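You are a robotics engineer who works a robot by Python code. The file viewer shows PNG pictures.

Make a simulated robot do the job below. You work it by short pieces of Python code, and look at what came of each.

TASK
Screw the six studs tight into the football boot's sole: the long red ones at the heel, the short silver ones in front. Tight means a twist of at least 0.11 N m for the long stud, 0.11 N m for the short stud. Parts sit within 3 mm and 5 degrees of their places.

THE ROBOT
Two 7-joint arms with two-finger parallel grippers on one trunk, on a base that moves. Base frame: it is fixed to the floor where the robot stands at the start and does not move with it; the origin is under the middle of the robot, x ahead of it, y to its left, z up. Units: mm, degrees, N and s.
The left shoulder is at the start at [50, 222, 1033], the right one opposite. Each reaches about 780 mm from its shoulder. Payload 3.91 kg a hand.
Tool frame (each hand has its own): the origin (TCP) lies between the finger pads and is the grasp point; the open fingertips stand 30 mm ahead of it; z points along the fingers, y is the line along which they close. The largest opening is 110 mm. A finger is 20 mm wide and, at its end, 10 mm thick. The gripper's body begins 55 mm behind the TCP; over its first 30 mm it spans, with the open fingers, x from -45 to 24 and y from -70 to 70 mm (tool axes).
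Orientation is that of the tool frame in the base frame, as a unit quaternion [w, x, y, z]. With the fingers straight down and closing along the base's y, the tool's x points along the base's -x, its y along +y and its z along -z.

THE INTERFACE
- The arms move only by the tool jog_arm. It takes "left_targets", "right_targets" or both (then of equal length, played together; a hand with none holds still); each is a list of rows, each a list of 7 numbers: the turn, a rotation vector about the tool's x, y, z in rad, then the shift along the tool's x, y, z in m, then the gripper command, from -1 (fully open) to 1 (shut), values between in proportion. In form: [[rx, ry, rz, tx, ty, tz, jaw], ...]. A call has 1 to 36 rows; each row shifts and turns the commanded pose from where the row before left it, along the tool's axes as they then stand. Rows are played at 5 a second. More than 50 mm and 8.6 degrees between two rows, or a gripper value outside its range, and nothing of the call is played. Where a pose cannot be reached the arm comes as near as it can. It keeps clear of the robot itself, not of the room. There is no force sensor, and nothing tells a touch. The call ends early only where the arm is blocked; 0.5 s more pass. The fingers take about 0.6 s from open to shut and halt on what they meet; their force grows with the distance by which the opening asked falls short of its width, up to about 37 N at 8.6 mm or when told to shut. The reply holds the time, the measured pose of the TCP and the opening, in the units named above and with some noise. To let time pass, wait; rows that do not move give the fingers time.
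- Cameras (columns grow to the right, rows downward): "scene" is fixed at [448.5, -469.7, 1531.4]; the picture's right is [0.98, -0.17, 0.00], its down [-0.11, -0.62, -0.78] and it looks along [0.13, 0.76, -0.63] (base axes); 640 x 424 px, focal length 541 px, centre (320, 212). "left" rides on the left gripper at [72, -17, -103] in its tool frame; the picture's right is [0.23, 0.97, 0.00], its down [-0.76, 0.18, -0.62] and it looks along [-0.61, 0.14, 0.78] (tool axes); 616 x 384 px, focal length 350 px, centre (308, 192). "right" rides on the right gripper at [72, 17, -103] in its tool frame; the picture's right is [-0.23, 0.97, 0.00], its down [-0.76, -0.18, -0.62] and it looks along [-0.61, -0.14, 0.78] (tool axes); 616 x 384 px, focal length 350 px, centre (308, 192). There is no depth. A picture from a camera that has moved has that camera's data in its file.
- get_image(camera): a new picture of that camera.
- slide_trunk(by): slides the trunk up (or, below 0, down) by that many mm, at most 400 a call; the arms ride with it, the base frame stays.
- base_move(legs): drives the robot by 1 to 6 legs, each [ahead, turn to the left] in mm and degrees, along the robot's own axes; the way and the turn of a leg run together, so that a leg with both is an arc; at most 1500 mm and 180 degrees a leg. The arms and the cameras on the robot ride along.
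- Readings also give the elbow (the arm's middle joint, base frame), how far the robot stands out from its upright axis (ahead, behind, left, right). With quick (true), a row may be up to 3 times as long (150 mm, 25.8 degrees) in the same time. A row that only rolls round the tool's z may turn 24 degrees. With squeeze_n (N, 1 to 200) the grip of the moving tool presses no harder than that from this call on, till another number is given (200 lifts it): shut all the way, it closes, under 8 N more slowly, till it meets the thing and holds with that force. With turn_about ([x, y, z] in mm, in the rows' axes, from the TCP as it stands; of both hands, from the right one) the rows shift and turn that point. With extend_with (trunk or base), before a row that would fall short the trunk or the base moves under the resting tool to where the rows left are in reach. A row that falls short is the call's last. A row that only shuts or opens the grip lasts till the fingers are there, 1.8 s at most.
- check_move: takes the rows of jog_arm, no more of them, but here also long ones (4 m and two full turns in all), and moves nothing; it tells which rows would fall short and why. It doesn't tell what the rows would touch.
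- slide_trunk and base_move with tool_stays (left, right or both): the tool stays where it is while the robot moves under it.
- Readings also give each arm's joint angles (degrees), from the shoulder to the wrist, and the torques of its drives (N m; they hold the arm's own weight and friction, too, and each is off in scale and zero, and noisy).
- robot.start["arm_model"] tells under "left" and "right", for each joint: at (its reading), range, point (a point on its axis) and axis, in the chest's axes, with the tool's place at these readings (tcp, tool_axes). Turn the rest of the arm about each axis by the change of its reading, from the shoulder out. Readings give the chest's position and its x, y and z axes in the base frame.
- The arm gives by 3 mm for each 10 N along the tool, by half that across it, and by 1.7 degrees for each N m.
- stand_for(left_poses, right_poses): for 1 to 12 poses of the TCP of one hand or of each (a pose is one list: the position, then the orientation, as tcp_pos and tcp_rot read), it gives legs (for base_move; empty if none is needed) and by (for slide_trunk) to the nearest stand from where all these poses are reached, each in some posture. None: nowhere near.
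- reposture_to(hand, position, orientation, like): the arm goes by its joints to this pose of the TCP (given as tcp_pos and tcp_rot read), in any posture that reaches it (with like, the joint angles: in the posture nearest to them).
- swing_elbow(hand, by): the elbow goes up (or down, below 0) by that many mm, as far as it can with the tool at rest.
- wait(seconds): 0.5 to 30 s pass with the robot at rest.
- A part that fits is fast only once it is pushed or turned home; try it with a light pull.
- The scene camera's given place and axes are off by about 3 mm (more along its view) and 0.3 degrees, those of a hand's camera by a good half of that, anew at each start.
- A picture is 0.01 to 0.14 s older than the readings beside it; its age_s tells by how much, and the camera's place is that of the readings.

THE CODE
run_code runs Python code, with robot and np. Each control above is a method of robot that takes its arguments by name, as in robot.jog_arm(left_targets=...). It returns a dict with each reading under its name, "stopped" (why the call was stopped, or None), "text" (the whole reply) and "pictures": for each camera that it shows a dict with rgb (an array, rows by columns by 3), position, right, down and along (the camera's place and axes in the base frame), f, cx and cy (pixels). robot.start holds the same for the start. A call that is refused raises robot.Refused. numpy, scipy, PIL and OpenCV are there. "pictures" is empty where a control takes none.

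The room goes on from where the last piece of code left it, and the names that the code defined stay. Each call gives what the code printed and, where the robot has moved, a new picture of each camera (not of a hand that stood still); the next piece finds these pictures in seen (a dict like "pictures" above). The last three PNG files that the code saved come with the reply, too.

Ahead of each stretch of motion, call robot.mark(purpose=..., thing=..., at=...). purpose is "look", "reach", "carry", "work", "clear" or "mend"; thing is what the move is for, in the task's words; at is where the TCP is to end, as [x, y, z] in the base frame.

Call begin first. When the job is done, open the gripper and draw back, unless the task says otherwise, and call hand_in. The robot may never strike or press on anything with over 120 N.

Request:
begin()

```text
The code runs in /workdir/runs/start0.
time: 0.0
left_tcp_pos: [473.0, 157.1, 1084.0]
left_tcp_rot: [0.0, 0.001, 1.0, 0.0]
left_grip_width: 109.9
left_joint angles: [114.0, 28.5, -80.5, 74.4, -73.8, 115.2, -128.6]
left_joint torques: [14.04, 0.65, 4.02, -1.1, 0.0, -0.06, -0.01]
left_elbow: [294.2, 348.2, 1144.8]
right_tcp_pos: [323.5, -111.0, 1109.7]
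right_tcp_rot: [0.0, 0.0, 1.0, 0.001]
right_grip_width: 110.1
right_joint angles: [118.8, 31.7, -70.6, 102.7, -55.2, 115.2, -96.5]
right_joint torques: [9.76, -0.19, 4.31, -2.64, -0.1, -0.05, 0.04]
right_elbow: [277.8, -361.2, 1166.9]
trunk travel left (down, up): [-275.0, 207.0]
robot x, y, heading: [1.9, -1.7, 0.2]
stands out: [520.0, 293.0, 415.0, 429.0]
chest position: [-0.5, -0.7, 1032.3]
chest axes: [[1.0, 0.0, 0.0], [0.0, 1.0, 0.0], [0.0, 0.0, 1.0]]
at 0 s; pictures: scene, right, left
```

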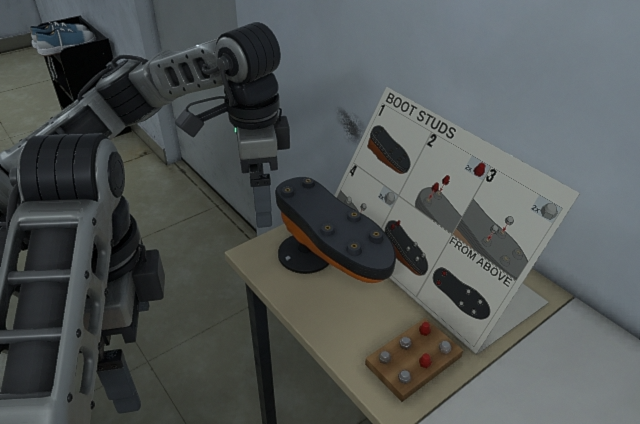

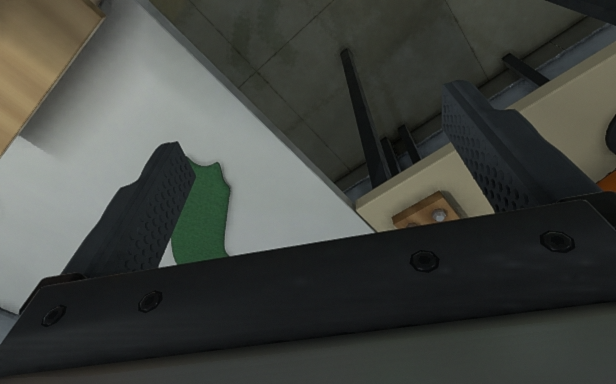

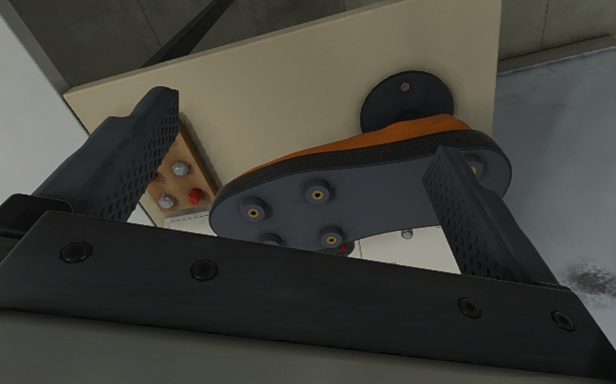

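```python
from PIL import Image
import json
print(robot.start.keys())
for k,v in robot.start.items():
    if k not in('pictures',): print(k, v)
P=robot.start['pictures']
for c in P:
    print(c,{k:v for k,v in P[c].items() if k!='rgb'})
def save(rgb,name,box=None,s=3):
    im=Image.fromarray(np.asarray(rgb).astype(np.uint8))
    if box: im=im.crop(box)
    im=im.resize((int(im.width*s),int(im.height*s)),Image.LANCZOS); im.save(name)
save(P['scene']['rgb'],'a.png',(330,80,590,360),4)
save(P['scene']['rgb'],'b.png',(250,160,480,410),4)
save(P['left']['rgb'],'c.png',None,2)
```

```text
dict_keys(['stopped', 'text', 'time', 'left_tcp_pos', 'left_tcp_rot', 'left_grip_width', 'left_joint angles', 'left_joint torques', 'left_elbow', 'right_tcp_pos', 'right_tcp_rot', 'right_grip_width', 'right_joint angles', 'right_joint torques', 'right_elbow', 'trunk travel left (down, up)', 'robot x, y, heading', 'stands out', 'chest position', 'chest axes', 'pictures', 'arm_model'])
stopped None
text time: 0.0
left_tcp_pos: [473.0, 157.1, 1084.0]
left_tcp_rot: [0.0, 0.001, 1.0, 0.0]
left_grip_width: 109.9
left_joint angles: [114.0, 28.5, -80.5, 74.4, -73.8, 115.2, -128.6]
left_joint torques: [14.04, 0.65, 4.02, -1.1, 0.0, -0.06, -0.01]
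left_elbow: [294.2, 348.2, 1144.8]
right_tcp_pos: [323.5, -111.0, 1109.7]
right_tcp_rot: [0.0, 0.0, 1.0, 0.001]
right_grip_width: 110.1
right_joint angles: [118.8, 31.7, -70.6, 102.7, -55.2, 115.2, -96.5]
right_joint torques: [9.76, -0.19, 4.31, -2.64, -0.1, -0.05, 0.04]
right_elbow: [277.8, -361.2, 1166.9]
trunk travel left (down, up): [-275.0, 207.0]
robot x, y, heading: [1.9, -1.7, 0.2]
stands out: [520.0, 293.0, 415.0, 429.0]
chest position: [-0.5, -0.7, 1032.3]
chest axes: [[1.0, 0.0, 0.0], [0.0, 1.0, 0.0], [0.0, 0.0, 1.0]]
time 0.0
left_tcp_pos [473.0, 157.1, 1084.0]
left_tcp_rot [0.0, 0.001, 1.0, 0.0]
left_grip_width 109.9
left_joint angles [114.0, 28.5, -80.5, 74.4, -73.8, 115.2, -128.6]
left_joint torques [14.04, 0.65, 4.02, -1.1, 0.0, -0.06, -0.01]
left_elbow [294.2, 348.2, 1144.8]
right_tcp_pos [323.5, -111.0, 1109.7]
right_tcp_rot [0.0, 0.0, 1.0, 0.001]
right_grip_width 110.1
right_joint angles [118.8, 31.7, -70.6, 102.7, -55.2, 115.2, -96.5]
right_joint torques [9.76, -0.19, 4.31, -2.64, -0.1, -0.05, 0.04]
right_elbow [277.8, -361.2, 1166.9]
trunk travel left (down, up) [-275.0, 207.0]
robot x, y, heading [1.9, -1.7, 0.2]
stands out [520.0, 293.0, 415.0, 429.0]
chest position [-0.5, -0.7, 1032.3]
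chest axes [[1.0, 0.0, 0.0], [0.0, 1.0, 0.0], [0.0, 0.0, 1.0]]
arm_model {'left': {'at': [113.97, 28.55, -80.5, 74.45, -73.83, 115.16, -128.64], 'range': [[-66.0, 170.0], [-23.0, 147.0], [-147.0, 147.0], [2.0, 144.0], [-164.0, 164.0], [-115.0, 115.0], [-172.0, 172.0]], 'point': [[50.0, 157.8, 0.0], [50.0, 222.2, 0.0], [121.7, 264.9, 31.9], [296.2, 347.1, 113.0], [361.8, 295.9, 157.3], [472.6, 157.5, 240.6], [472.6, 157.5, 185.6]], 'axis': [[0.0, -1.0, 0.0], [-0.4062, 0.0, 0.9138], [-0.8027, -0.4779, -0.3568], [0.4727, -0.1449, -0.8692], [-0.5656, 0.7066, -0.4253], [0.7807, 0.6249, -0.0001], [0.0, 0.0002, 1.0]], 'slides': [False, False, False, False, False, False, False], 'tcp': [472.6, 157.4, 50.6], 'tool_axes': [[-1.0, -0.0006, 0.0], [-0.0006, 1.0, -0.0002], [0.0, -0.0002, -1.0]]}, 'right': {'at': [118.77, 31.68, -70.58, 102.7, -55.21, 115.16, -96.55], 'range': [[-66.0, 170.0], [-23.0, 147.0], [-147.0, 147.0], [2.0, 144.0], [-164.0, 164.0], [-115.0, 115.0], [-172.0, 172.0]], 'point': [[50.0, -157.8, 0.0], [50.0, -222.2, 0.0], [116.6, -269.1, 36.6], [277.5, -362.5, 132.5], [302.8, -286.4, 182.2], [323.0, -110.5, 265.8], [323.1, -110.4, 210.8]], 'axis': [[0.0, -1.0, 0.0], [0.4813, 0.0, -0.8766], [0.7459, -0.5252, 0.4096], [-0.607, -0.2829, 0.7426], [0.1035, 0.8984, 0.4269], [-0.9934, 0.1145, -0.0001], [0.0003, 0.0018, -1.0]], 'slides': [False, False, False, False, False, False, False], 'tcp': [323.1, -110.1, 75.8], 'tool_axes': [[-1.0, 0.0004, -0.0003], [0.0004, 1.0, 0.0018], [0.0003, 0.0018, -1.0]]}}
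scene {'position': array([ 448.5, -469.7, 1531.4]), 'right': array([ 0.985 , -0.1726,  0.    ]), 'down': array([-0.1088, -0.6212, -0.7761]), 'along': array([ 0.1339,  0.7644, -0.6306]), 'f': 541.4, 'cx': 320.0, 'cy': 212.0, 'age_s': 0.052}
right {'position': array([ 249.9,  -92.6, 1213. ]), 'right': array([0.2273, 0.9738, 0.0016]), 'down': array([ 0.7617, -0.1789,  0.6227]), 'along': array([ 0.6067, -0.1404, -0.7825]), 'f': 350.1, 'cx': 308.0, 'cy': 192.0, 'age_s': 0.023}
left {'position': array([ 400.8,  140.9, 1185.5]), 'right': array([-0.2292,  0.9734, -0.0021]), 'down': array([0.7613, 0.1806, 0.6227]), 'along': array([ 0.6065,  0.1412, -0.7825]), 'f': 350.1, 'cx': 308.0, 'cy': 192.0, 'age_s': 0.027}
at 0 s; pictures: a.png, b.png, c.png
```

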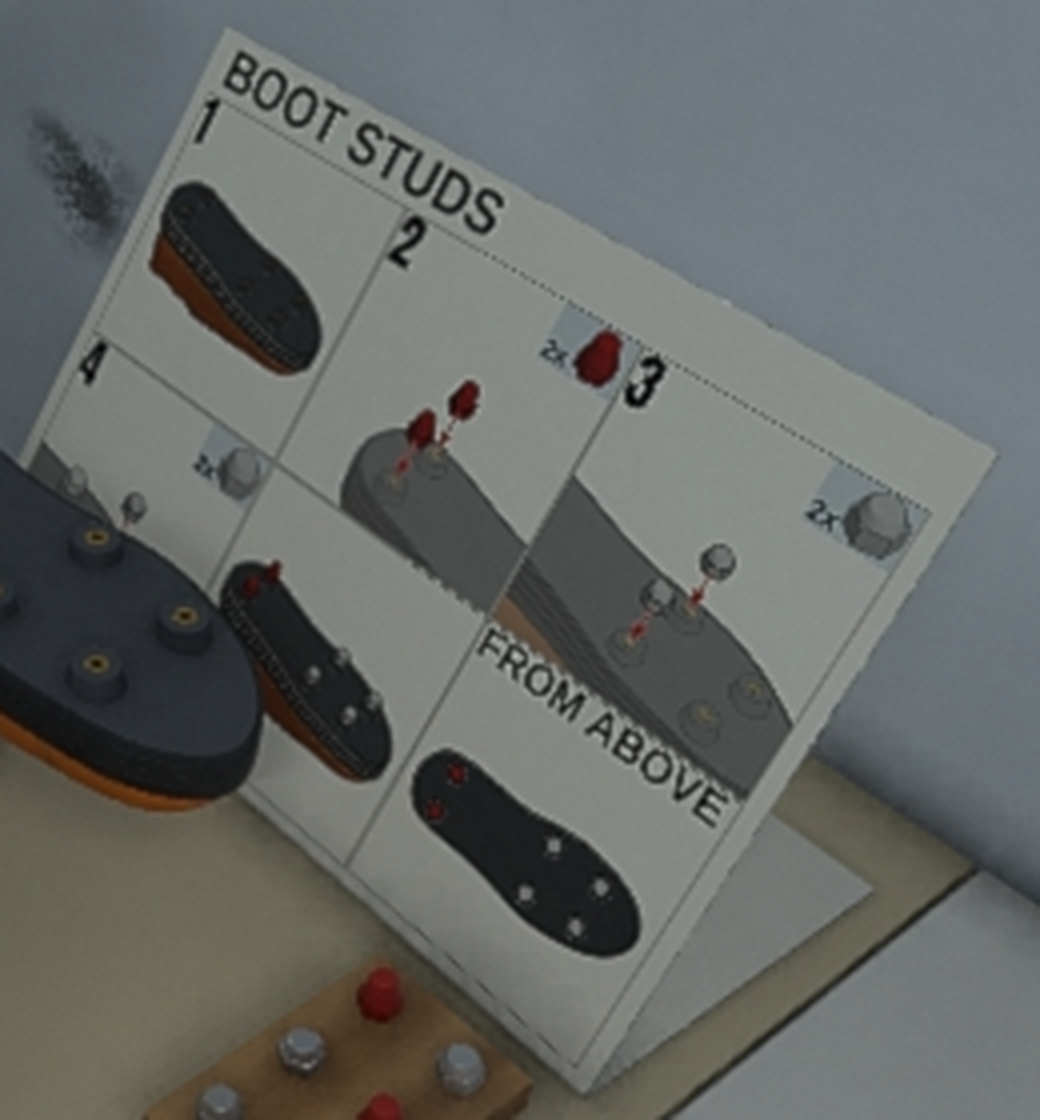

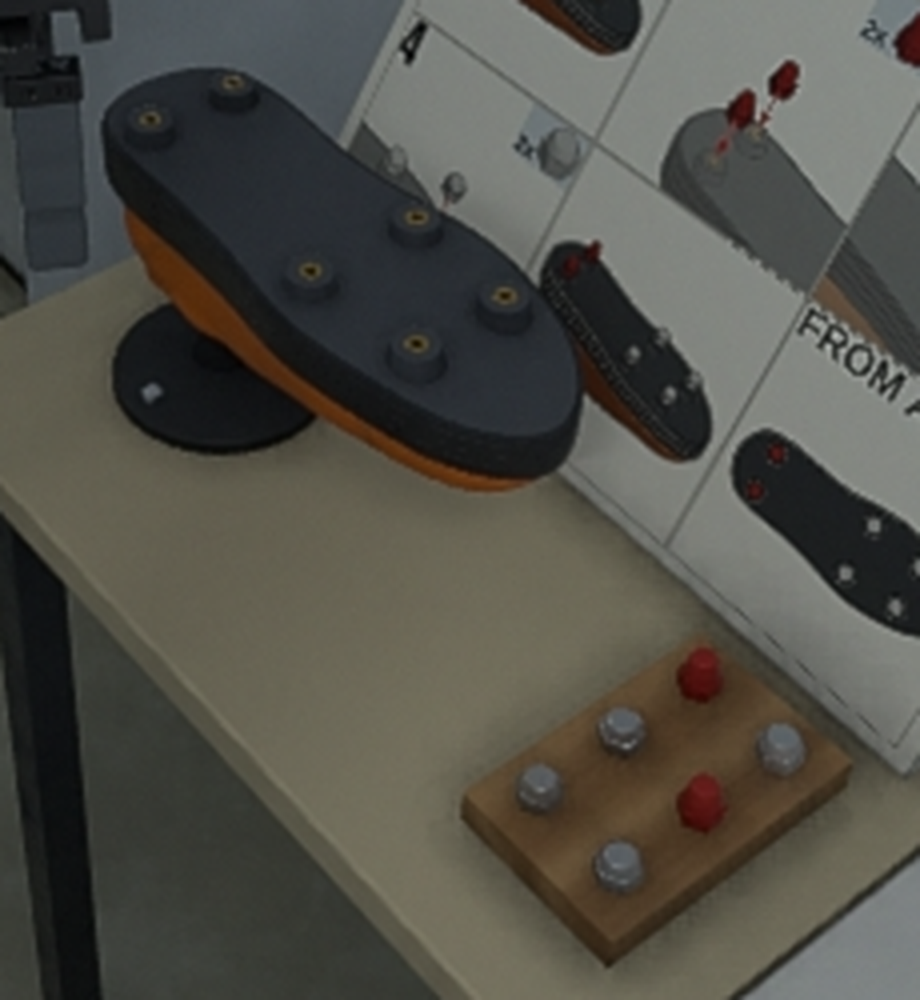

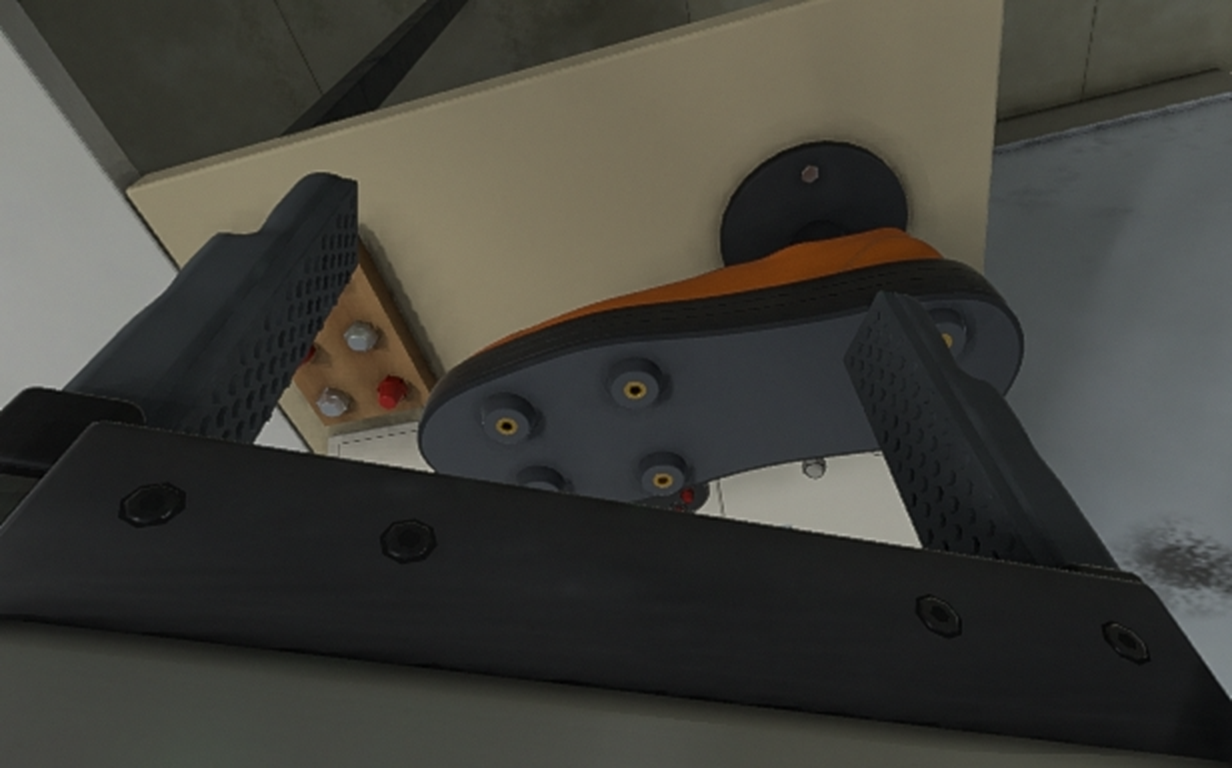

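```python
import cv2
from scipy.spatial.transform import Rotation as Rot
from scipy.optimize import least_squares
def grab(cam,n=6):
    ps=[]
    for i in range(n):
        r=robot.get_image(camera=cam); ps.append(r['pictures'][cam])
    p=dict(ps[-1]); p['rgb']=np.mean([q['rgb'].astype(float) for q in ps],0)
    for k in('position','right','down','along'): p[k]=np.mean([np.array(q[k]) for q in ps],0)
    p['spread']=np.std([np.array(q['position']) for q in ps],0)
    return p
r=robot.get_image(camera='scene'); print(r.keys(), r['text'])
S0=grab('scene',10); L0=grab('left',10); R0=grab('right',10)
print(L0['position'],L0['spread'])
def zoom(p,name,box,s=8,g=1.0,grid=10,pts=None):
    from PIL import ImageDraw
    a=np.clip(p['rgb']*g,0,255).astype(np.uint8)
    im=Image.fromarray(a).crop(box); im=im.resize((int(im.width*s),int(im.height*s)),Image.BICUBIC)
    d=ImageDraw.Draw(im)
    if grid:
        for x in range((box[0]//grid+1)*grid,box[2],grid):
            X=(x-box[0]+.5)*s; d.line([(X,0),(X,8)],fill=(255,255,0)); d.text((X+2,8),str(x),fill=(255,255,0))
        for y in range((box[1]//grid+1)*grid,box[3],grid):
            Y=(y-box[1]+.5)*s; d.line([(0,Y),(8,Y)],fill=(255,255,0)); d.text((10,Y-5),str(y),fill=(255,255,0))
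    if pts is not None:
        for u,v in pts:
            X=(u-box[0]+.5)*s;Y=(v-box[1]+.5)*s
            d.ellipse([X-1.5,Y-1.5,X+1.5,Y+1.5],fill=(0,255,0))
    im.save(name)
zoom(S0,'a.png',(270,168,402,288),8,1.7)
zoom(S0,'b.png',(360,310,470,405),10,1.7)
zoom(L0,'c.png',(135,140,365,260),6,1.6)
```

```text
dict_keys(['stopped', 'text', 'taken', 'pictures']) taken
[ 400.8  140.9 1185.5] [5.68434189e-14 2.84217094e-14 0.00000000e+00]
at 0 s; pictures: a.png, b.png, c.png
```

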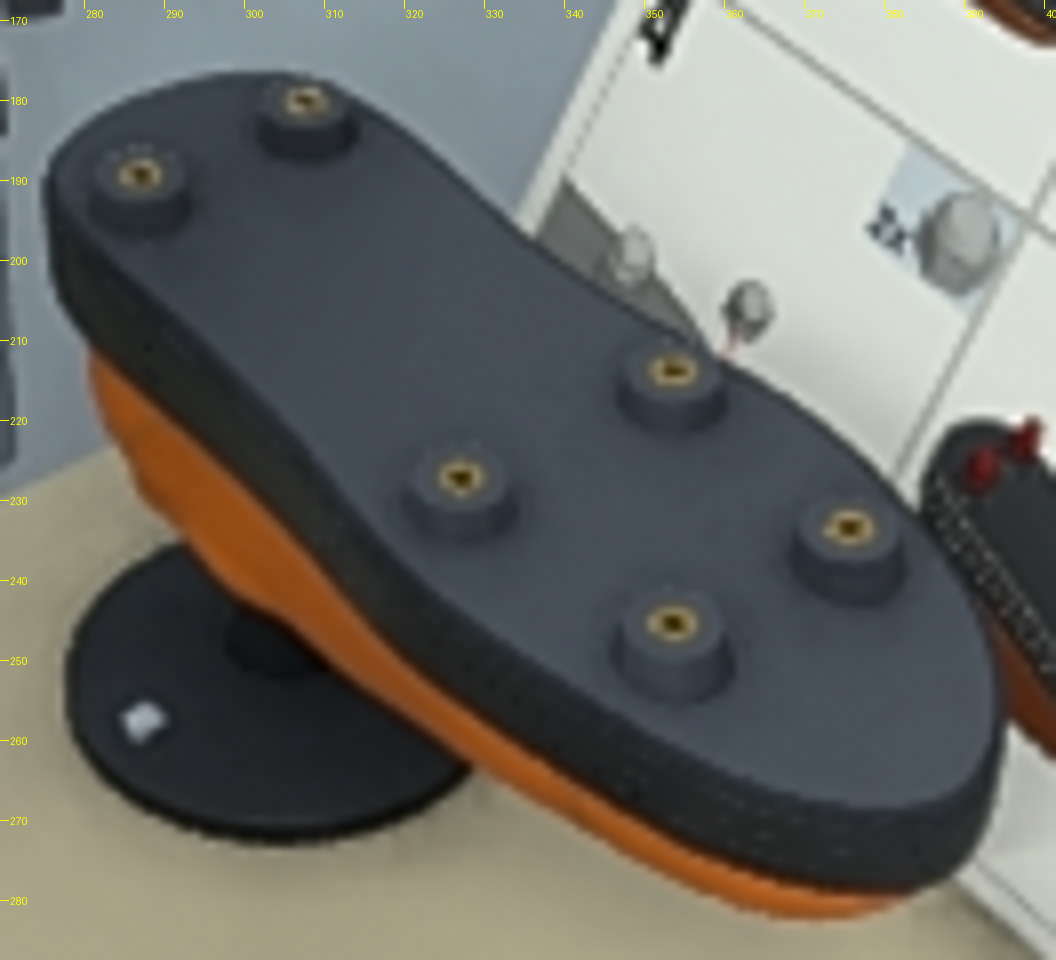

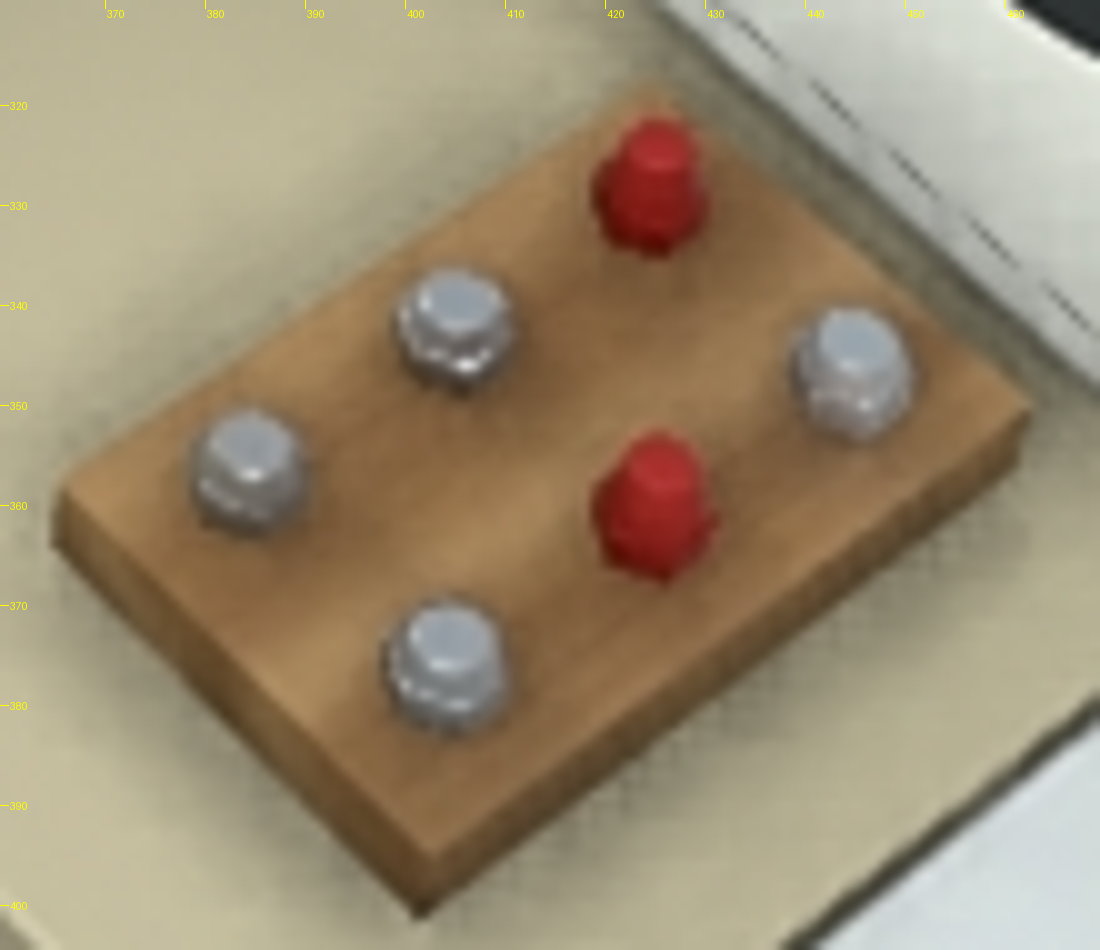

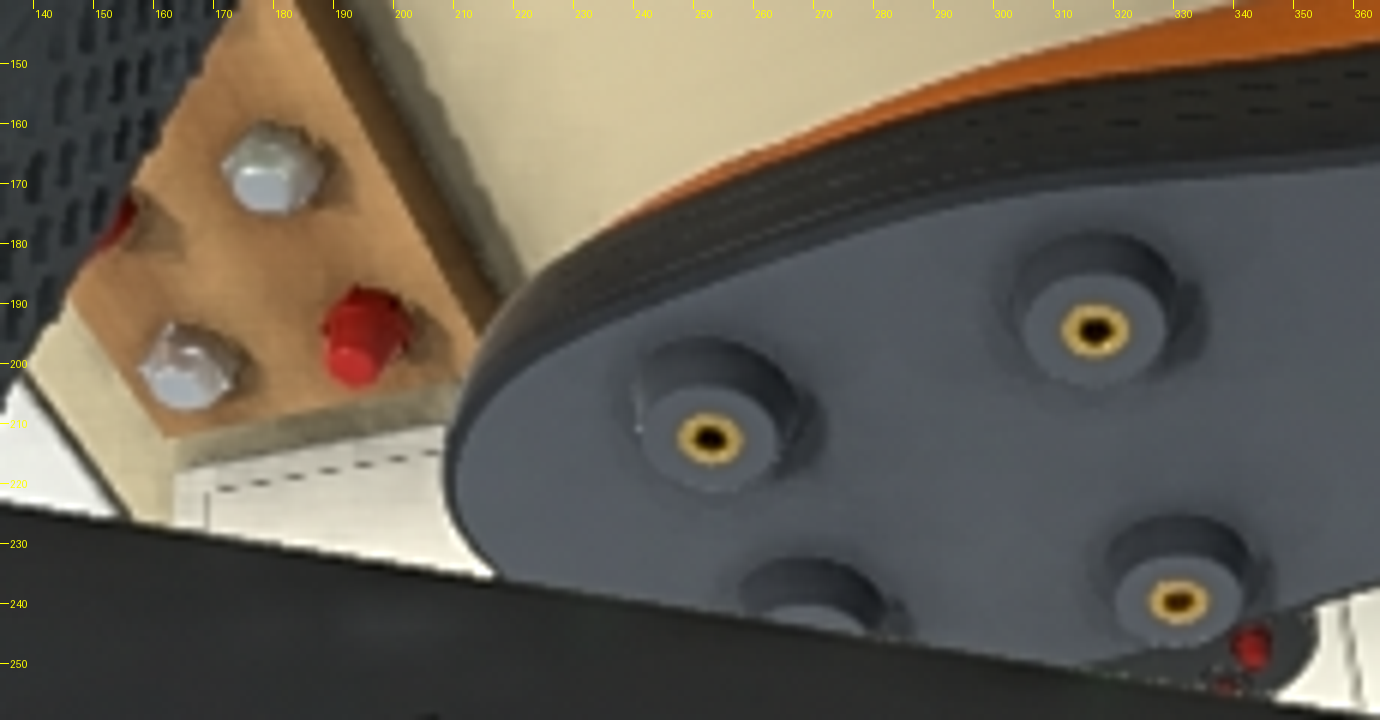

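```python
def ray(p,u,v):
    d=np.array(p['along'])+np.array(p['right'])*(u+.5-p['cx'])/p['f']+np.array(p['down'])*(v+.5-p['cy'])/p['f']
    return np.array(p['position']),d/np.linalg.norm(d)
def proj(p,X):
    X=np.asarray(X,float)-np.array(p['position'])
    z=X@np.array(p['along'])
    return np.stack([X@np.array(p['right'])/z*p['f']+p['cx']-.5, X@np.array(p['down'])/z*p['f']+p['cy']-.5],-1)
def tri(obs):
    A=np.zeros((3,3));b=np.zeros(3);rs=[]
    for p,u,v in obs:
        o,d=ray(p,u,v);M=np.eye(3)-np.outer(d,d);A+=M;b+=M@o;rs.append((o,d))
    X=np.linalg.solve(A,b)
    return X,[float(np.linalg.norm(np.cross(X-o,d))) for o,d in rs]
def onz(p,u,v,z):
    o,d=ray(p,u,v);return o+d*(z-o[2])/d[2]
def brass(p,u,v,r=6):
    a=p['rgb'];u0,v0=int(round(u)),int(round(v))
    w=a[v0-r:v0+r+1,u0-r:u0+r+1]
    m=np.clip(w[...,0]-w[...,2]-5,0,None)
    Y,X=np.mgrid[v0-r:v0+r+1,u0-r:u0+r+1]
    return (X*m).sum()/m.sum(),(Y*m).sum()/m.sum()
sc={'H1':(287,189),'H2':(307.5,180),'M1':(327,227),'M2':(353.5,213.5),'F1':(353.5,245.3),'F2':(375.5,233.3)}
sc={k:brass(S0,*v,r=5) for k,v in sc.items()};print(sc)
lc={'M1':(317,194.5),'M2':(331,239.5),'F1':(253,212.5)}
lc={k:brass(L0,*v,r=8) for k,v in lc.items()};print(lc)
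for k in lc: print(k,tri([(S0,*sc[k]),(L0,*lc[k])]))
for n,a,b in [('red far',(425.3,324.3),(193.5,200.2)),('sil',(405.7,339.2),(178.7,171.7)),('sil far',(444.7,343.3),(165,204))]:
    print(n,tri([(S0,*a),(L0,*b)]))
print('bolt',tri([(S0,287.5,257),(L0,404.5,87)]))
print('tray corner',tri([(S0,462.5,350.3),(L0,162,212)]))
zoom(R0,'a.png',(340,150,500,250),8,1.6)
zoom(L0,'b.png',(400,110,530,220),8,1.6)
```

```text
{'H1': (np.float64(287.1784741144414), np.float64(189.37874659400543)), 'H2': (np.float64(307.7767354596623), np.float64(180.24671669793622)), 'M1': (np.float64(327.268332785268), np.float64(227.18283459388357)), 'M2': (np.float64(353.6717055537298), np.float64(213.89845547157407)), 'F1': (np.float64(353.80206073752703), np.float64(245.3722885032538)), 'F2': (np.float64(375.85417734495127), np.float64(233.49333675038443))}
{'M1': (np.float64(317.11622807017545), np.float64(194.63645587850226)), 'M2': (np.float64(330.9696335954492), np.float64(239.80111259829343)), 'F1': (np.float64(252.90798144032442), np.float64(212.73029984013726))}
M1 (array([578.40034857, 189.97627534, 954.62462934]), [2.4028459469126795, 2.4028459469128376])
M2 (array([628.12936251, 215.82529991, 955.01083257]), [2.3698783199651565, 2.3698783199649447])
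F1 (array([611.54318535, 140.01934744, 954.36392702]), [2.4185850530698234, 2.418585053069865])
red far (array([718.3527621 ,  61.66217512, 834.15465805]), [2.7321311127464236, 2.7321311127463086])
sil (array([679.63930562,  41.40816459, 829.76996758]), [2.7190772476921605, 2.719077247692276])
sil far (array([738.39522303,  23.70603246, 829.14704349]), [2.784101011464189, 2.7841010114643034])
bolt (array([519.31702919, 276.58150598, 814.25118987]), [2.470778475711443, 2.470778475711489])
tray corner (array([767.02631052,  15.03309129, 816.11569919]), [2.887464492980818, 2.887464492980685])
at 0 s; pictures: a.png, b.png
```

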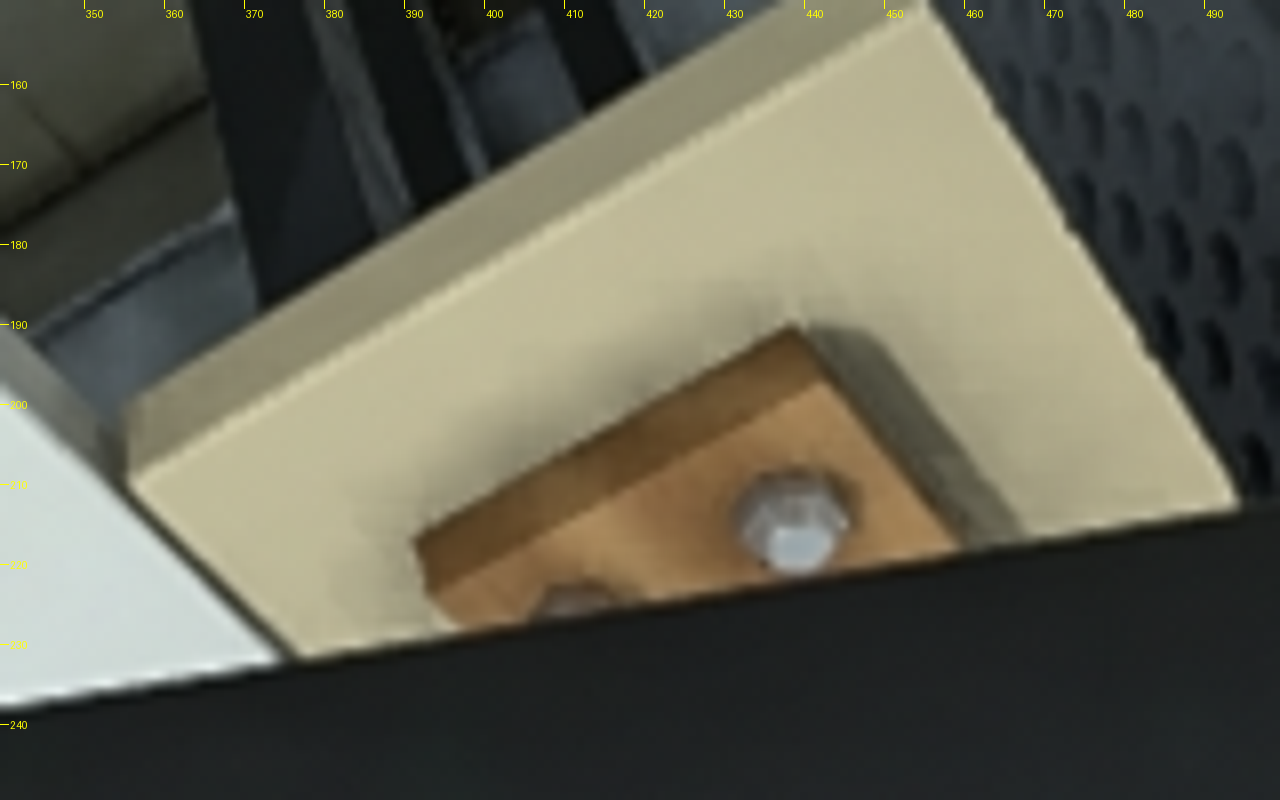

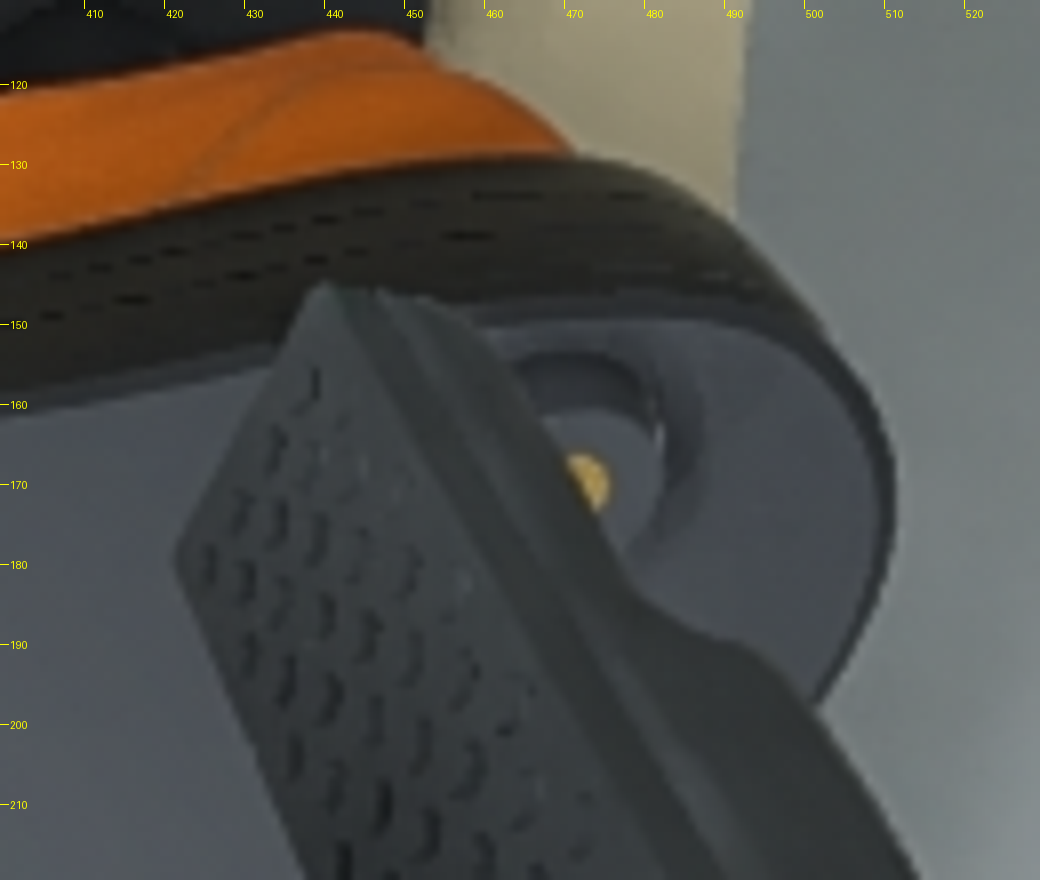

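```python
np.set_printoptions(precision=2,suppress=True)
for k,v in sc.items(): print(k,onz(S0,*v,954.7))
st={'Rfar':(425.3,324.3,834),'Sfar':(444.7,343.3,829.5),'Smid':(405.7,339.2,829.5),'Rmid':(425.8,356,834),'Snl':(384.3,353.5,829.5),'Snr':(404.3,373,829.5)}
for k,v in st.items(): print(k,onz(S0,*v))
print('tray corners',[onz(S0,*v,816) for v in [(365.5,358.3),(401.7,395),(462.5,350.3),(425,318)]])
print('tray bottom',tri([(S0,401.3,401),(R0,391.3,217)]),tri([(S0,365,363.3),(R0,438.7,190.3)]))
print('Snl',tri([(S0,384.3,353.5),(R0,439.3,217.7)]))
print('card bottom',onz(S0,476,353,802),onz(S0,390,279,802),tri([(S0,476,353),(L0,163.5,218)]))
print('table',[onz(S0,*v,802) for v in [(225,252),(574,297),(420,423)]])
# card top edge: assume parallel to bottom edge, in the vertical plane of the right side
a=onz(S0,476,353,802);b=onz(S0,390,279,802);e=(b-a)/np.linalg.norm(b-a);print(e)
o,d=ray(S0,579.5,193.5);t=((a-o)@e)/(d@e);c=o+t*d;print('top right',c)
print('top left',onz(S0,386.5,87,c[2]))
print('foot',onz(S0,548,302,802))
```

```text
H1 [525.09 300.74 954.7 ]
H2 [565.51 321.81 954.7 ]
M1 [576.44 187.22 954.7 ]
M2 [626.4  213.16 954.7 ]
F1 [609.41 137.1  954.7 ]
F2 [650.57 158.45 954.7 ]
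Rfar [715.84  59.53 834.  ]
Sfar [735.58  21.27 829.5 ]
Smid [677.16  39.6  829.5 ]
Rmid [696.79   0.41 834.  ]
Snl [636.36  19.02 829.5 ]
Snr [656.7  -20.23 829.5 ]
tray corners [array([608.49,  24.76, 816.  ]), array([645.89, -47.3 , 816.  ]), array([764.28,  12.84, 816.  ]), array([726.56,  86.14, 816.  ])]
tray bottom (array([646.14, -49.17, 804.64]), [0.9462399901927794, 0.9462399901925438]) (array([608.31,  24.15, 804.72]), [0.5653498202434565, 0.5653498202434802])
Snl (array([635.48,  16.55, 834.03]), [0.6065023605365941, 0.6065023605365789])
card bottom [789.98  13.52 802.  ] [697.8  196.64 802.  ] (array([790.75,  13.28, 805.01]), [2.2224712227143697, 2.2224712227144217])
table [array([399.6 , 322.61, 802.  ]), array([1009.95,   97.  ,  802.  ]), array([662.72, -87.2 , 802.  ])]
[-0.45  0.89 -0.  ]
top right [ 929.95   83.99 1054.49]
top left [ 744.71  464.74 1054.49]
foot [958.32  94.1  802.  ]
at 0 s; pictures: none, as the robot has not moved
```

```python
def Rdown(yaw):
    # tool z down; yaw = azimuth (deg) of the tool's x (camera side) in the base frame
    c,s=np.cos(np.radians(yaw)),np.sin(np.radians(yaw))
    x=np.array([c,s,0]);z=np.array([0,0,-1.]);return np.stack([x,np.cross(z,x),z],1)
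def quat(R):
    q=Rot.from_matrix(R).as_quat();return [q[3],q[0],q[1],q[2]]
def Rq(q): return Rot.from_quat([q[1],q[2],q[3],q[0]]).as_matrix()
print('white table edge',onz(R0,355,210,802),onz(R0,140,0,802),onz(R0,250,108,802))
print('table corner',onz(R0,355,210,802),onz(L0,64,94,802))
print('leg foot R',onz(R0,345,50,0),'leg S',onz(S0,250,290,780))
poses=[list(p)+quat(Rdown(y)) for p,y in [((716,60,846),-120),((736,21,846),-120),((657,-20,846),-120),((525,301,985),180),((565,322,985),180),((650,158,985),180),((525,301,1040),180)]]
print(robot.stand_for(left_poses=poses))
print(robot.stand_for(right_poses=poses))
zoom(S0,'a.png',(160,10,320,250),5,1.7)
zoom(S0,'b.png',(0,0,330,424),3,1.7,grid=20)
zoom(R0,'c.png',(0,0,616,384),2,1.5,grid=20)
```

```text
white table edge [ 621.64 -102.33  802.  ] [ 279.64 -278.54  802.  ] [ 421.   -206.32  802.  ]
table corner [ 621.64 -102.33  802.  ] [623.36 -94.6  802.  ]
leg foot R [629.04 -50.12   0.  ] leg S [440.09 234.54 780.  ]
{'stopped': None, 'text': 'legs: [[0.0, -18.4], [237.2, 0.0], [0.0, 18.4]]\nby: 0.0', 'legs': [[0.0, -18.4], [237.2, 0.0], [0.0, 18.4]], 'by': 0.0, 'pictures': {}}
{'stopped': None, 'text': 'legs: [[0.0, 45.0], [212.1, 0.0], [0.0, -15.0]]\nby: 0.0', 'legs': [[0.0, 45.0], [212.1, 0.0], [0.0, -15.0]], 'by': 0.0, 'pictures': {}}
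at 0 s; pictures: scene, a.png, b.png, c.png
```

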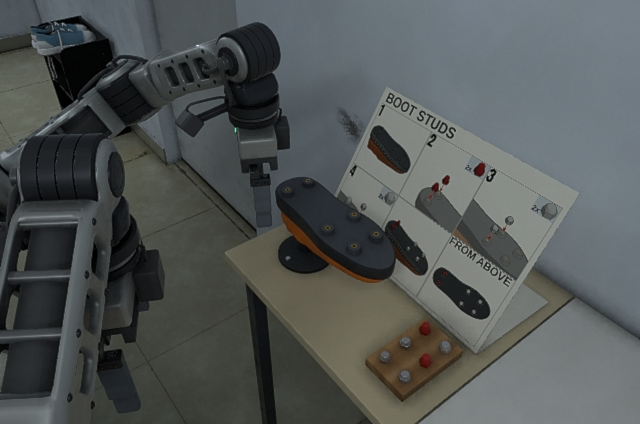

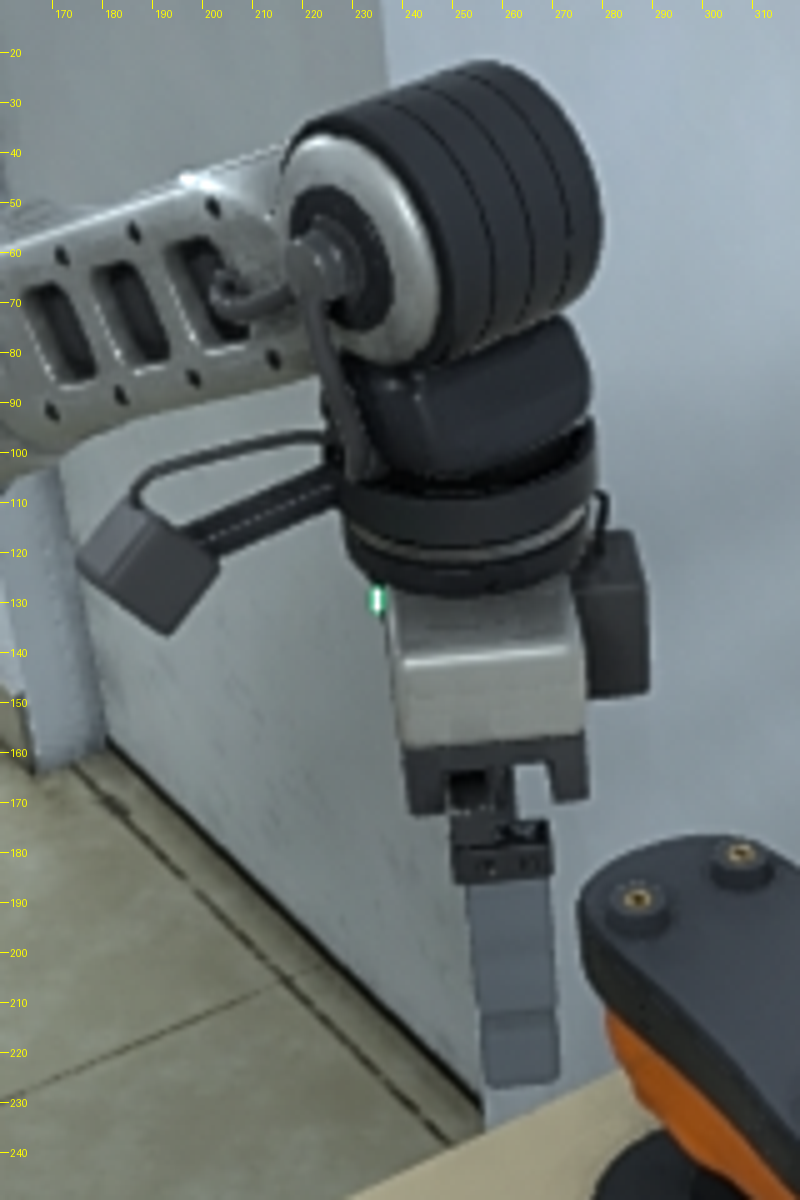

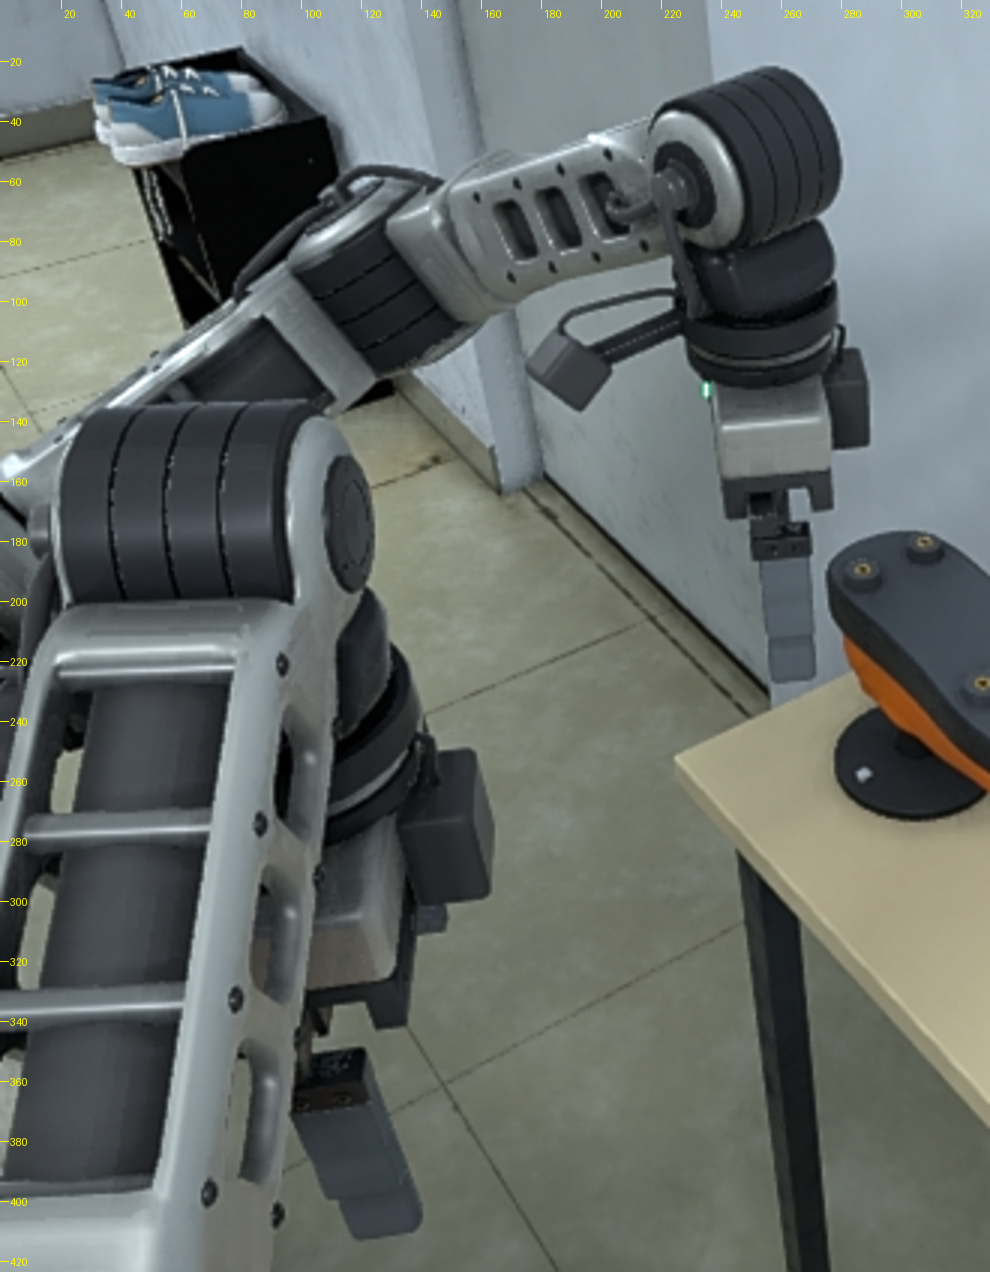

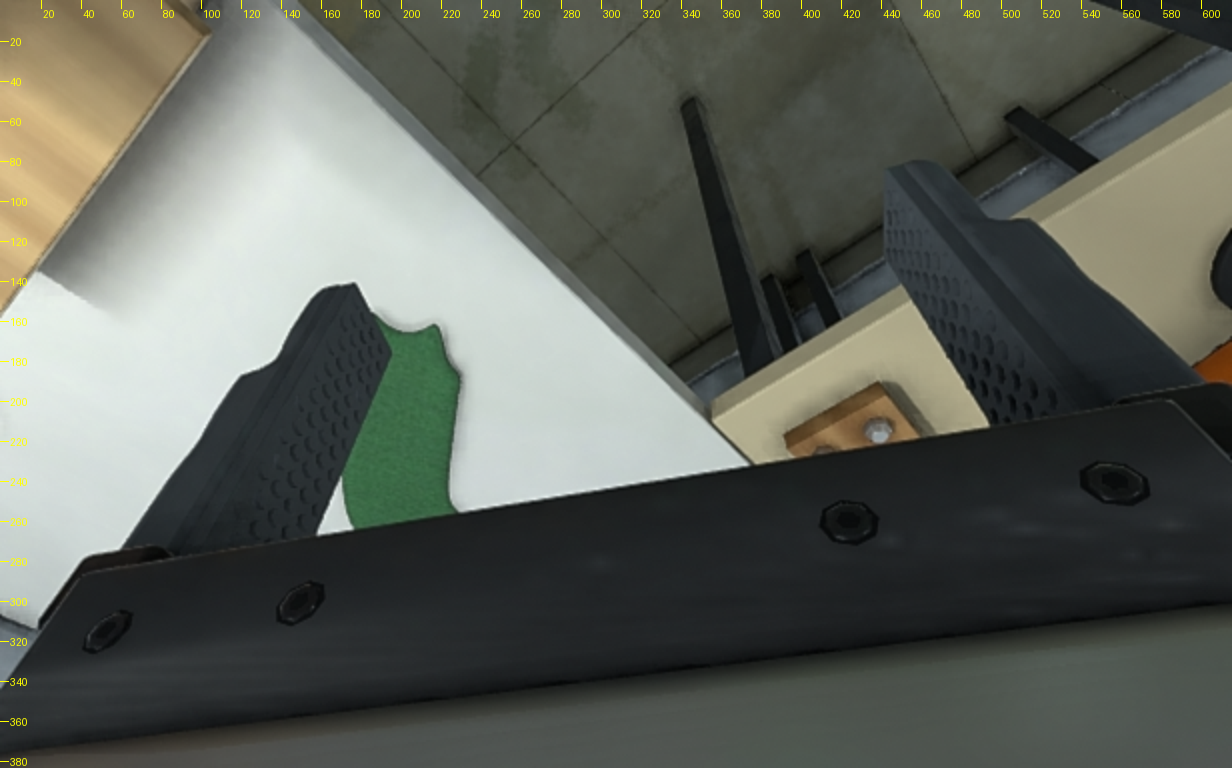

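```python
AM=robot.start['arm_model']['left']
def fk(q):
    R=np.eye(3);t=np.zeros(3);pts=[]
    for i in range(7):
        p=np.array(AM['point'][i]);a=np.array(AM['axis'][i]);a=a/np.linalg.norm(a)
        pts.append(R@p+t)
        Ri=Rot.from_rotvec(a*np.radians(q[i]-AM['at'][i])).as_matrix()
        t=t+R@(p-Ri@p);R=R@Ri
    return R@np.array(AM['tcp'])+t,R@np.array(AM['tool_axes']).T,pts
rng=np.array(AM['range'])
def ik(p,R,q0):
    def f(q):
        P,RR,_=fk(q);return np.r_[P-p,200*Rot.from_matrix(RR@R.T).as_rotvec(),0.01*(q-q0)[:6]]
    s=least_squares(f,np.clip(q0,rng[:,0]+.5,rng[:,1]-.5),bounds=(rng[:,0],rng[:,1]));return s.x,np.linalg.norm(s.fun[:6])
for (bx,by,h,dz) in [(99,-23,-25,0),(99,-23,-25,100)]:
    print('stand',bx,by,h,dz)
    Rb=Rot.from_euler('z',h,degrees=True).as_matrix();o=np.array([bx,by,1032+dz]);q=np.array(AM['at']);q[6]=0
    for n,p,y in [('Rfar',(716,60,846),-62),('Sfar',(736,21,846),-62),('Snr',(657,-20,846),-62),('F2',(650,158,985),-62),('M1',(576,187,985),-62),('H1',(525,301,985),-62),('H2',(565,322,985),-62),('H1up',(525,301,1030),-62)]:
        q,e=ik(Rb.T@(np.array(p)-o),Rb.T@Rdown(y),q);print(n,q.round(0),round(e,1),'elbow',Rb@fk(q)[2][3]+o)
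```

```text
stand 99 -23 -25 0
Rfar [ 92.  51. -92.  76. -89.  90. -12.] 0.0 elbow [ 515.33  267.56 1037.25]
Sfar [ 91.  41. -92.  65. -89.  90. -14.] 0.0 elbow [ 529.25  222.51 1037.19]
Snr [ 92.  44. -92.  86. -89.  90.   5.] 0.0 elbow [ 525.59  237.04 1037.91]
F2 [107.  69. -84.  92. -83. 111. -12.] 0.0 elbow [ 462.22  350.54 1070.03]
M1 [109.  81. -82. 110. -77. 114.  -5.] 0.0 elbow [ 416.16  395.53 1055.36]
H1 [ 84. 105. -56. 114. -76. 115. -24.] 0.0 elbow [ 309.79  446.35 1048.83]
H2 [ 79. 100. -53. 104. -81. 115. -31.] 0.0 elbow [ 332.58  439.63 1050.46]
H1up [ 56. 107. -27. 109. -69. 115. -25.] 0.0 elbow [ 307.6   441.16 1091.71]
stand 99 -23 -25 100
Rfar [ 82.  49. -95.  72. -92.  77. -13.] 0.0 elbow [ 516.64  259.11 1098.95]
Sfar [ 82.  39. -94.  61. -91.  78. -15.] 0.0 elbow [ 528.82  213.32 1094.73]
Snr [ 82.  43. -96.  83. -95.  78.   4.] 0.0 elbow [ 525.56  229.57 1097.5 ]
F2 [ 95.  73. -88.  98. -88.  96. -12.] 0.0 elbow [ 451.77  365.29 1141.97]
M1 [ 96.  87. -87. 117. -86.  97.  -7.] 0.0 elbow [ 396.65  409.96 1136.62]
H1 [ 97. 110. -86. 121. -87. 100. -26.] 0.0 elbow [ 284.18  451.88 1123.96]
H2 [ 96. 105. -86. 110. -88.  99. -32.] 0.0 elbow [ 309.13  446.96 1127.2 ]
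H1up [100. 108. -79. 119. -83. 109. -25.] 0.0 elbow [ 296.85  449.62 1123.98]
at 0 s; pictures: none, as the robot has not moved
```

```python
robot.mark(purpose='reach',thing='long red stud in the tray',at=[592,-80,1194])
r=robot.slide_trunk(by=110);print(r['text'])
r=robot.base_move(legs=[[100,-25]]);print(r['text'])
last=r
```

```text
time: 1.9
left_tcp_pos: [472.7, 157.8, 1193.1]
left_tcp_rot: [0.0, 0.0, 1.0, 0.0]
left_grip_width: 109.9
left_joint angles: [113.8, 28.7, -80.5, 74.7, -73.9, 115.0, -128.6]
left_joint torques: [14.72, 0.29, 4.33, -1.41, 0.09, 0.0, -0.06]
left_elbow: [298.0, 348.5, 1255.4]
right_tcp_pos: [324.8, -111.1, 1217.5]
right_tcp_rot: [0.0, 0.0, 1.0, 0.001]
right_grip_width: 110.1
right_joint angles: [118.5, 31.8, -70.6, 103.0, -55.3, 115.0, -96.5]
right_joint torques: [10.19, -0.67, 4.83, -2.8, 0.02, 0.04, 0.0]
right_elbow: [277.7, -364.4, 1273.0]
trunk travel left (down, up): [-385.0, 97.0]
robot x, y, heading: [1.9, -1.7, 0.2]
stands out: [521.0, 293.0, 416.0, 429.0]
chest position: [-0.0, -0.3, 1143.9]
chest axes: [[1.0, 0.0, -0.0002], [0.0, 1.0, 0.0], [0.0002, 0.0, 1.0]]
time: 4.0
left_tcp_pos: [591.3, -78.7, 1192.4]
left_tcp_rot: [0.0, 0.217, 0.976, 0.0]
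left_grip_width: 109.9
left_joint angles: [113.8, 28.6, -80.5, 74.6, -73.9, 115.1, -128.6]
left_joint torques: [14.09, 0.47, 4.12, -1.35, 0.02, -0.08, -0.01]
left_elbow: [513.8, 166.7, 1258.5]
right_tcp_pos: [343.1, -257.7, 1219.3]
right_tcp_rot: [0.001, 0.219, 0.976, 0.001]
right_grip_width: 110.1
right_joint angles: [118.6, 31.6, -70.5, 102.8, -55.3, 115.2, -96.4]
right_joint torques: [9.56, 0.07, 4.67, -2.5, -0.13, -0.01, -0.01]
right_elbow: [192.3, -466.8, 1274.5]
trunk travel left (down, up): [-386.0, 97.0]
robot x, y, heading: [97.6, -21.2, -25.2]
stands out: [521.0, 293.0, 415.0, 428.0]
chest position: [96.2, -20.9, 1143.6]
chest axes: [[0.9052, -0.4251, 0.0001], [0.4251, 0.9052, -0.0002], [0.0, 0.0002, 1.0]]
at 4 s; pictures: scene, right, left
```

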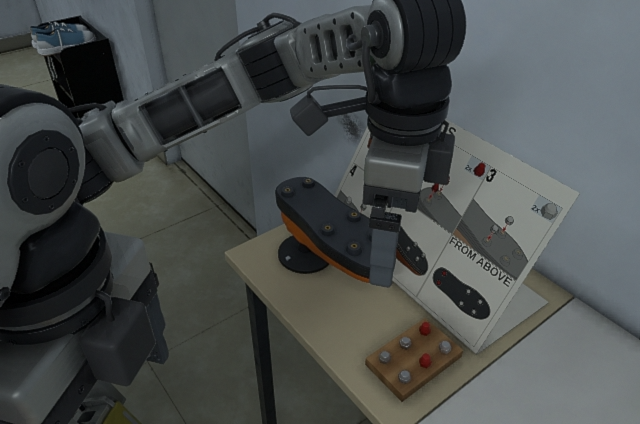

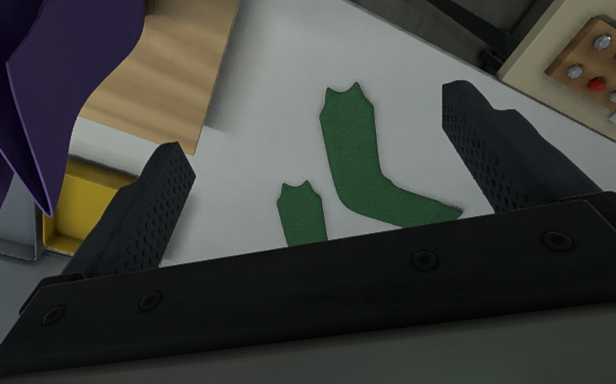

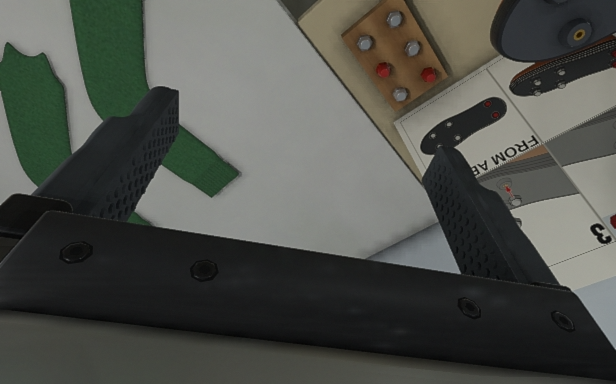

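```python
L1=grab('left',8);R1=grab('right',4)
print({k:v for k,v in L1.items() if k!='rgb'})
zoom(L1,'a.png',(335,0,460,125),9,1.6)
zoom(L1,'b.png',(480,0,616,110),8,1.6)
def camtool(p,r,h='left'):
    R=Rq(r[h+'_tcp_rot']);return R.T@(np.array(p['position'])-np.array(r[h+'_tcp_pos'])),R.T@np.stack([p['right'],p['down'],p['along']],1)
np.set_printoptions(precision=4,suppress=True)
print(camtool(L0,robot.start));print(camtool(L1,last))
for z in (900,1000,1100,1150):
    X=onz(R1,143,25,z);print(z,X,proj(R0,X))
```

```text
{'position': array([ 519.4,  -62.6, 1296.1]), 'right': array([ 0.21,  0.98, -0.  ]), 'down': array([ 0.76, -0.16,  0.62]), 'along': array([ 0.61, -0.13, -0.78]), 'f': 350.1, 'cx': 308.0, 'cy': 192.0, 'age_s': 0.047, 'spread': array([0., 0., 0.])}
(array([  72.1675,  -16.3444, -101.5   ]), array([[ 0.2311, -0.7609, -0.6062],
       [ 0.9729,  0.1821,  0.1424],
       [ 0.0021, -0.6227,  0.7825]]))
(array([  71.9483,  -15.8827, -103.7   ]), array([[ 0.2271, -0.7608, -0.6079],
       [ 0.9738,  0.1776,  0.1416],
       [ 0.0003, -0.6242,  0.7813]]))
900 [ 247.7852 -416.4898  900.    ] [-75.6245  23.6972]
1000 [ 256.3683 -367.9458 1000.    ] [-139.215    60.2491]
1100 [ 264.9513 -319.4017 1100.    ] [-281.2959  141.9175]
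1150 [ 269.2428 -295.1297 1150.    ] [-447.4515  237.424 ]
at 4 s; pictures: a.png, b.png
```

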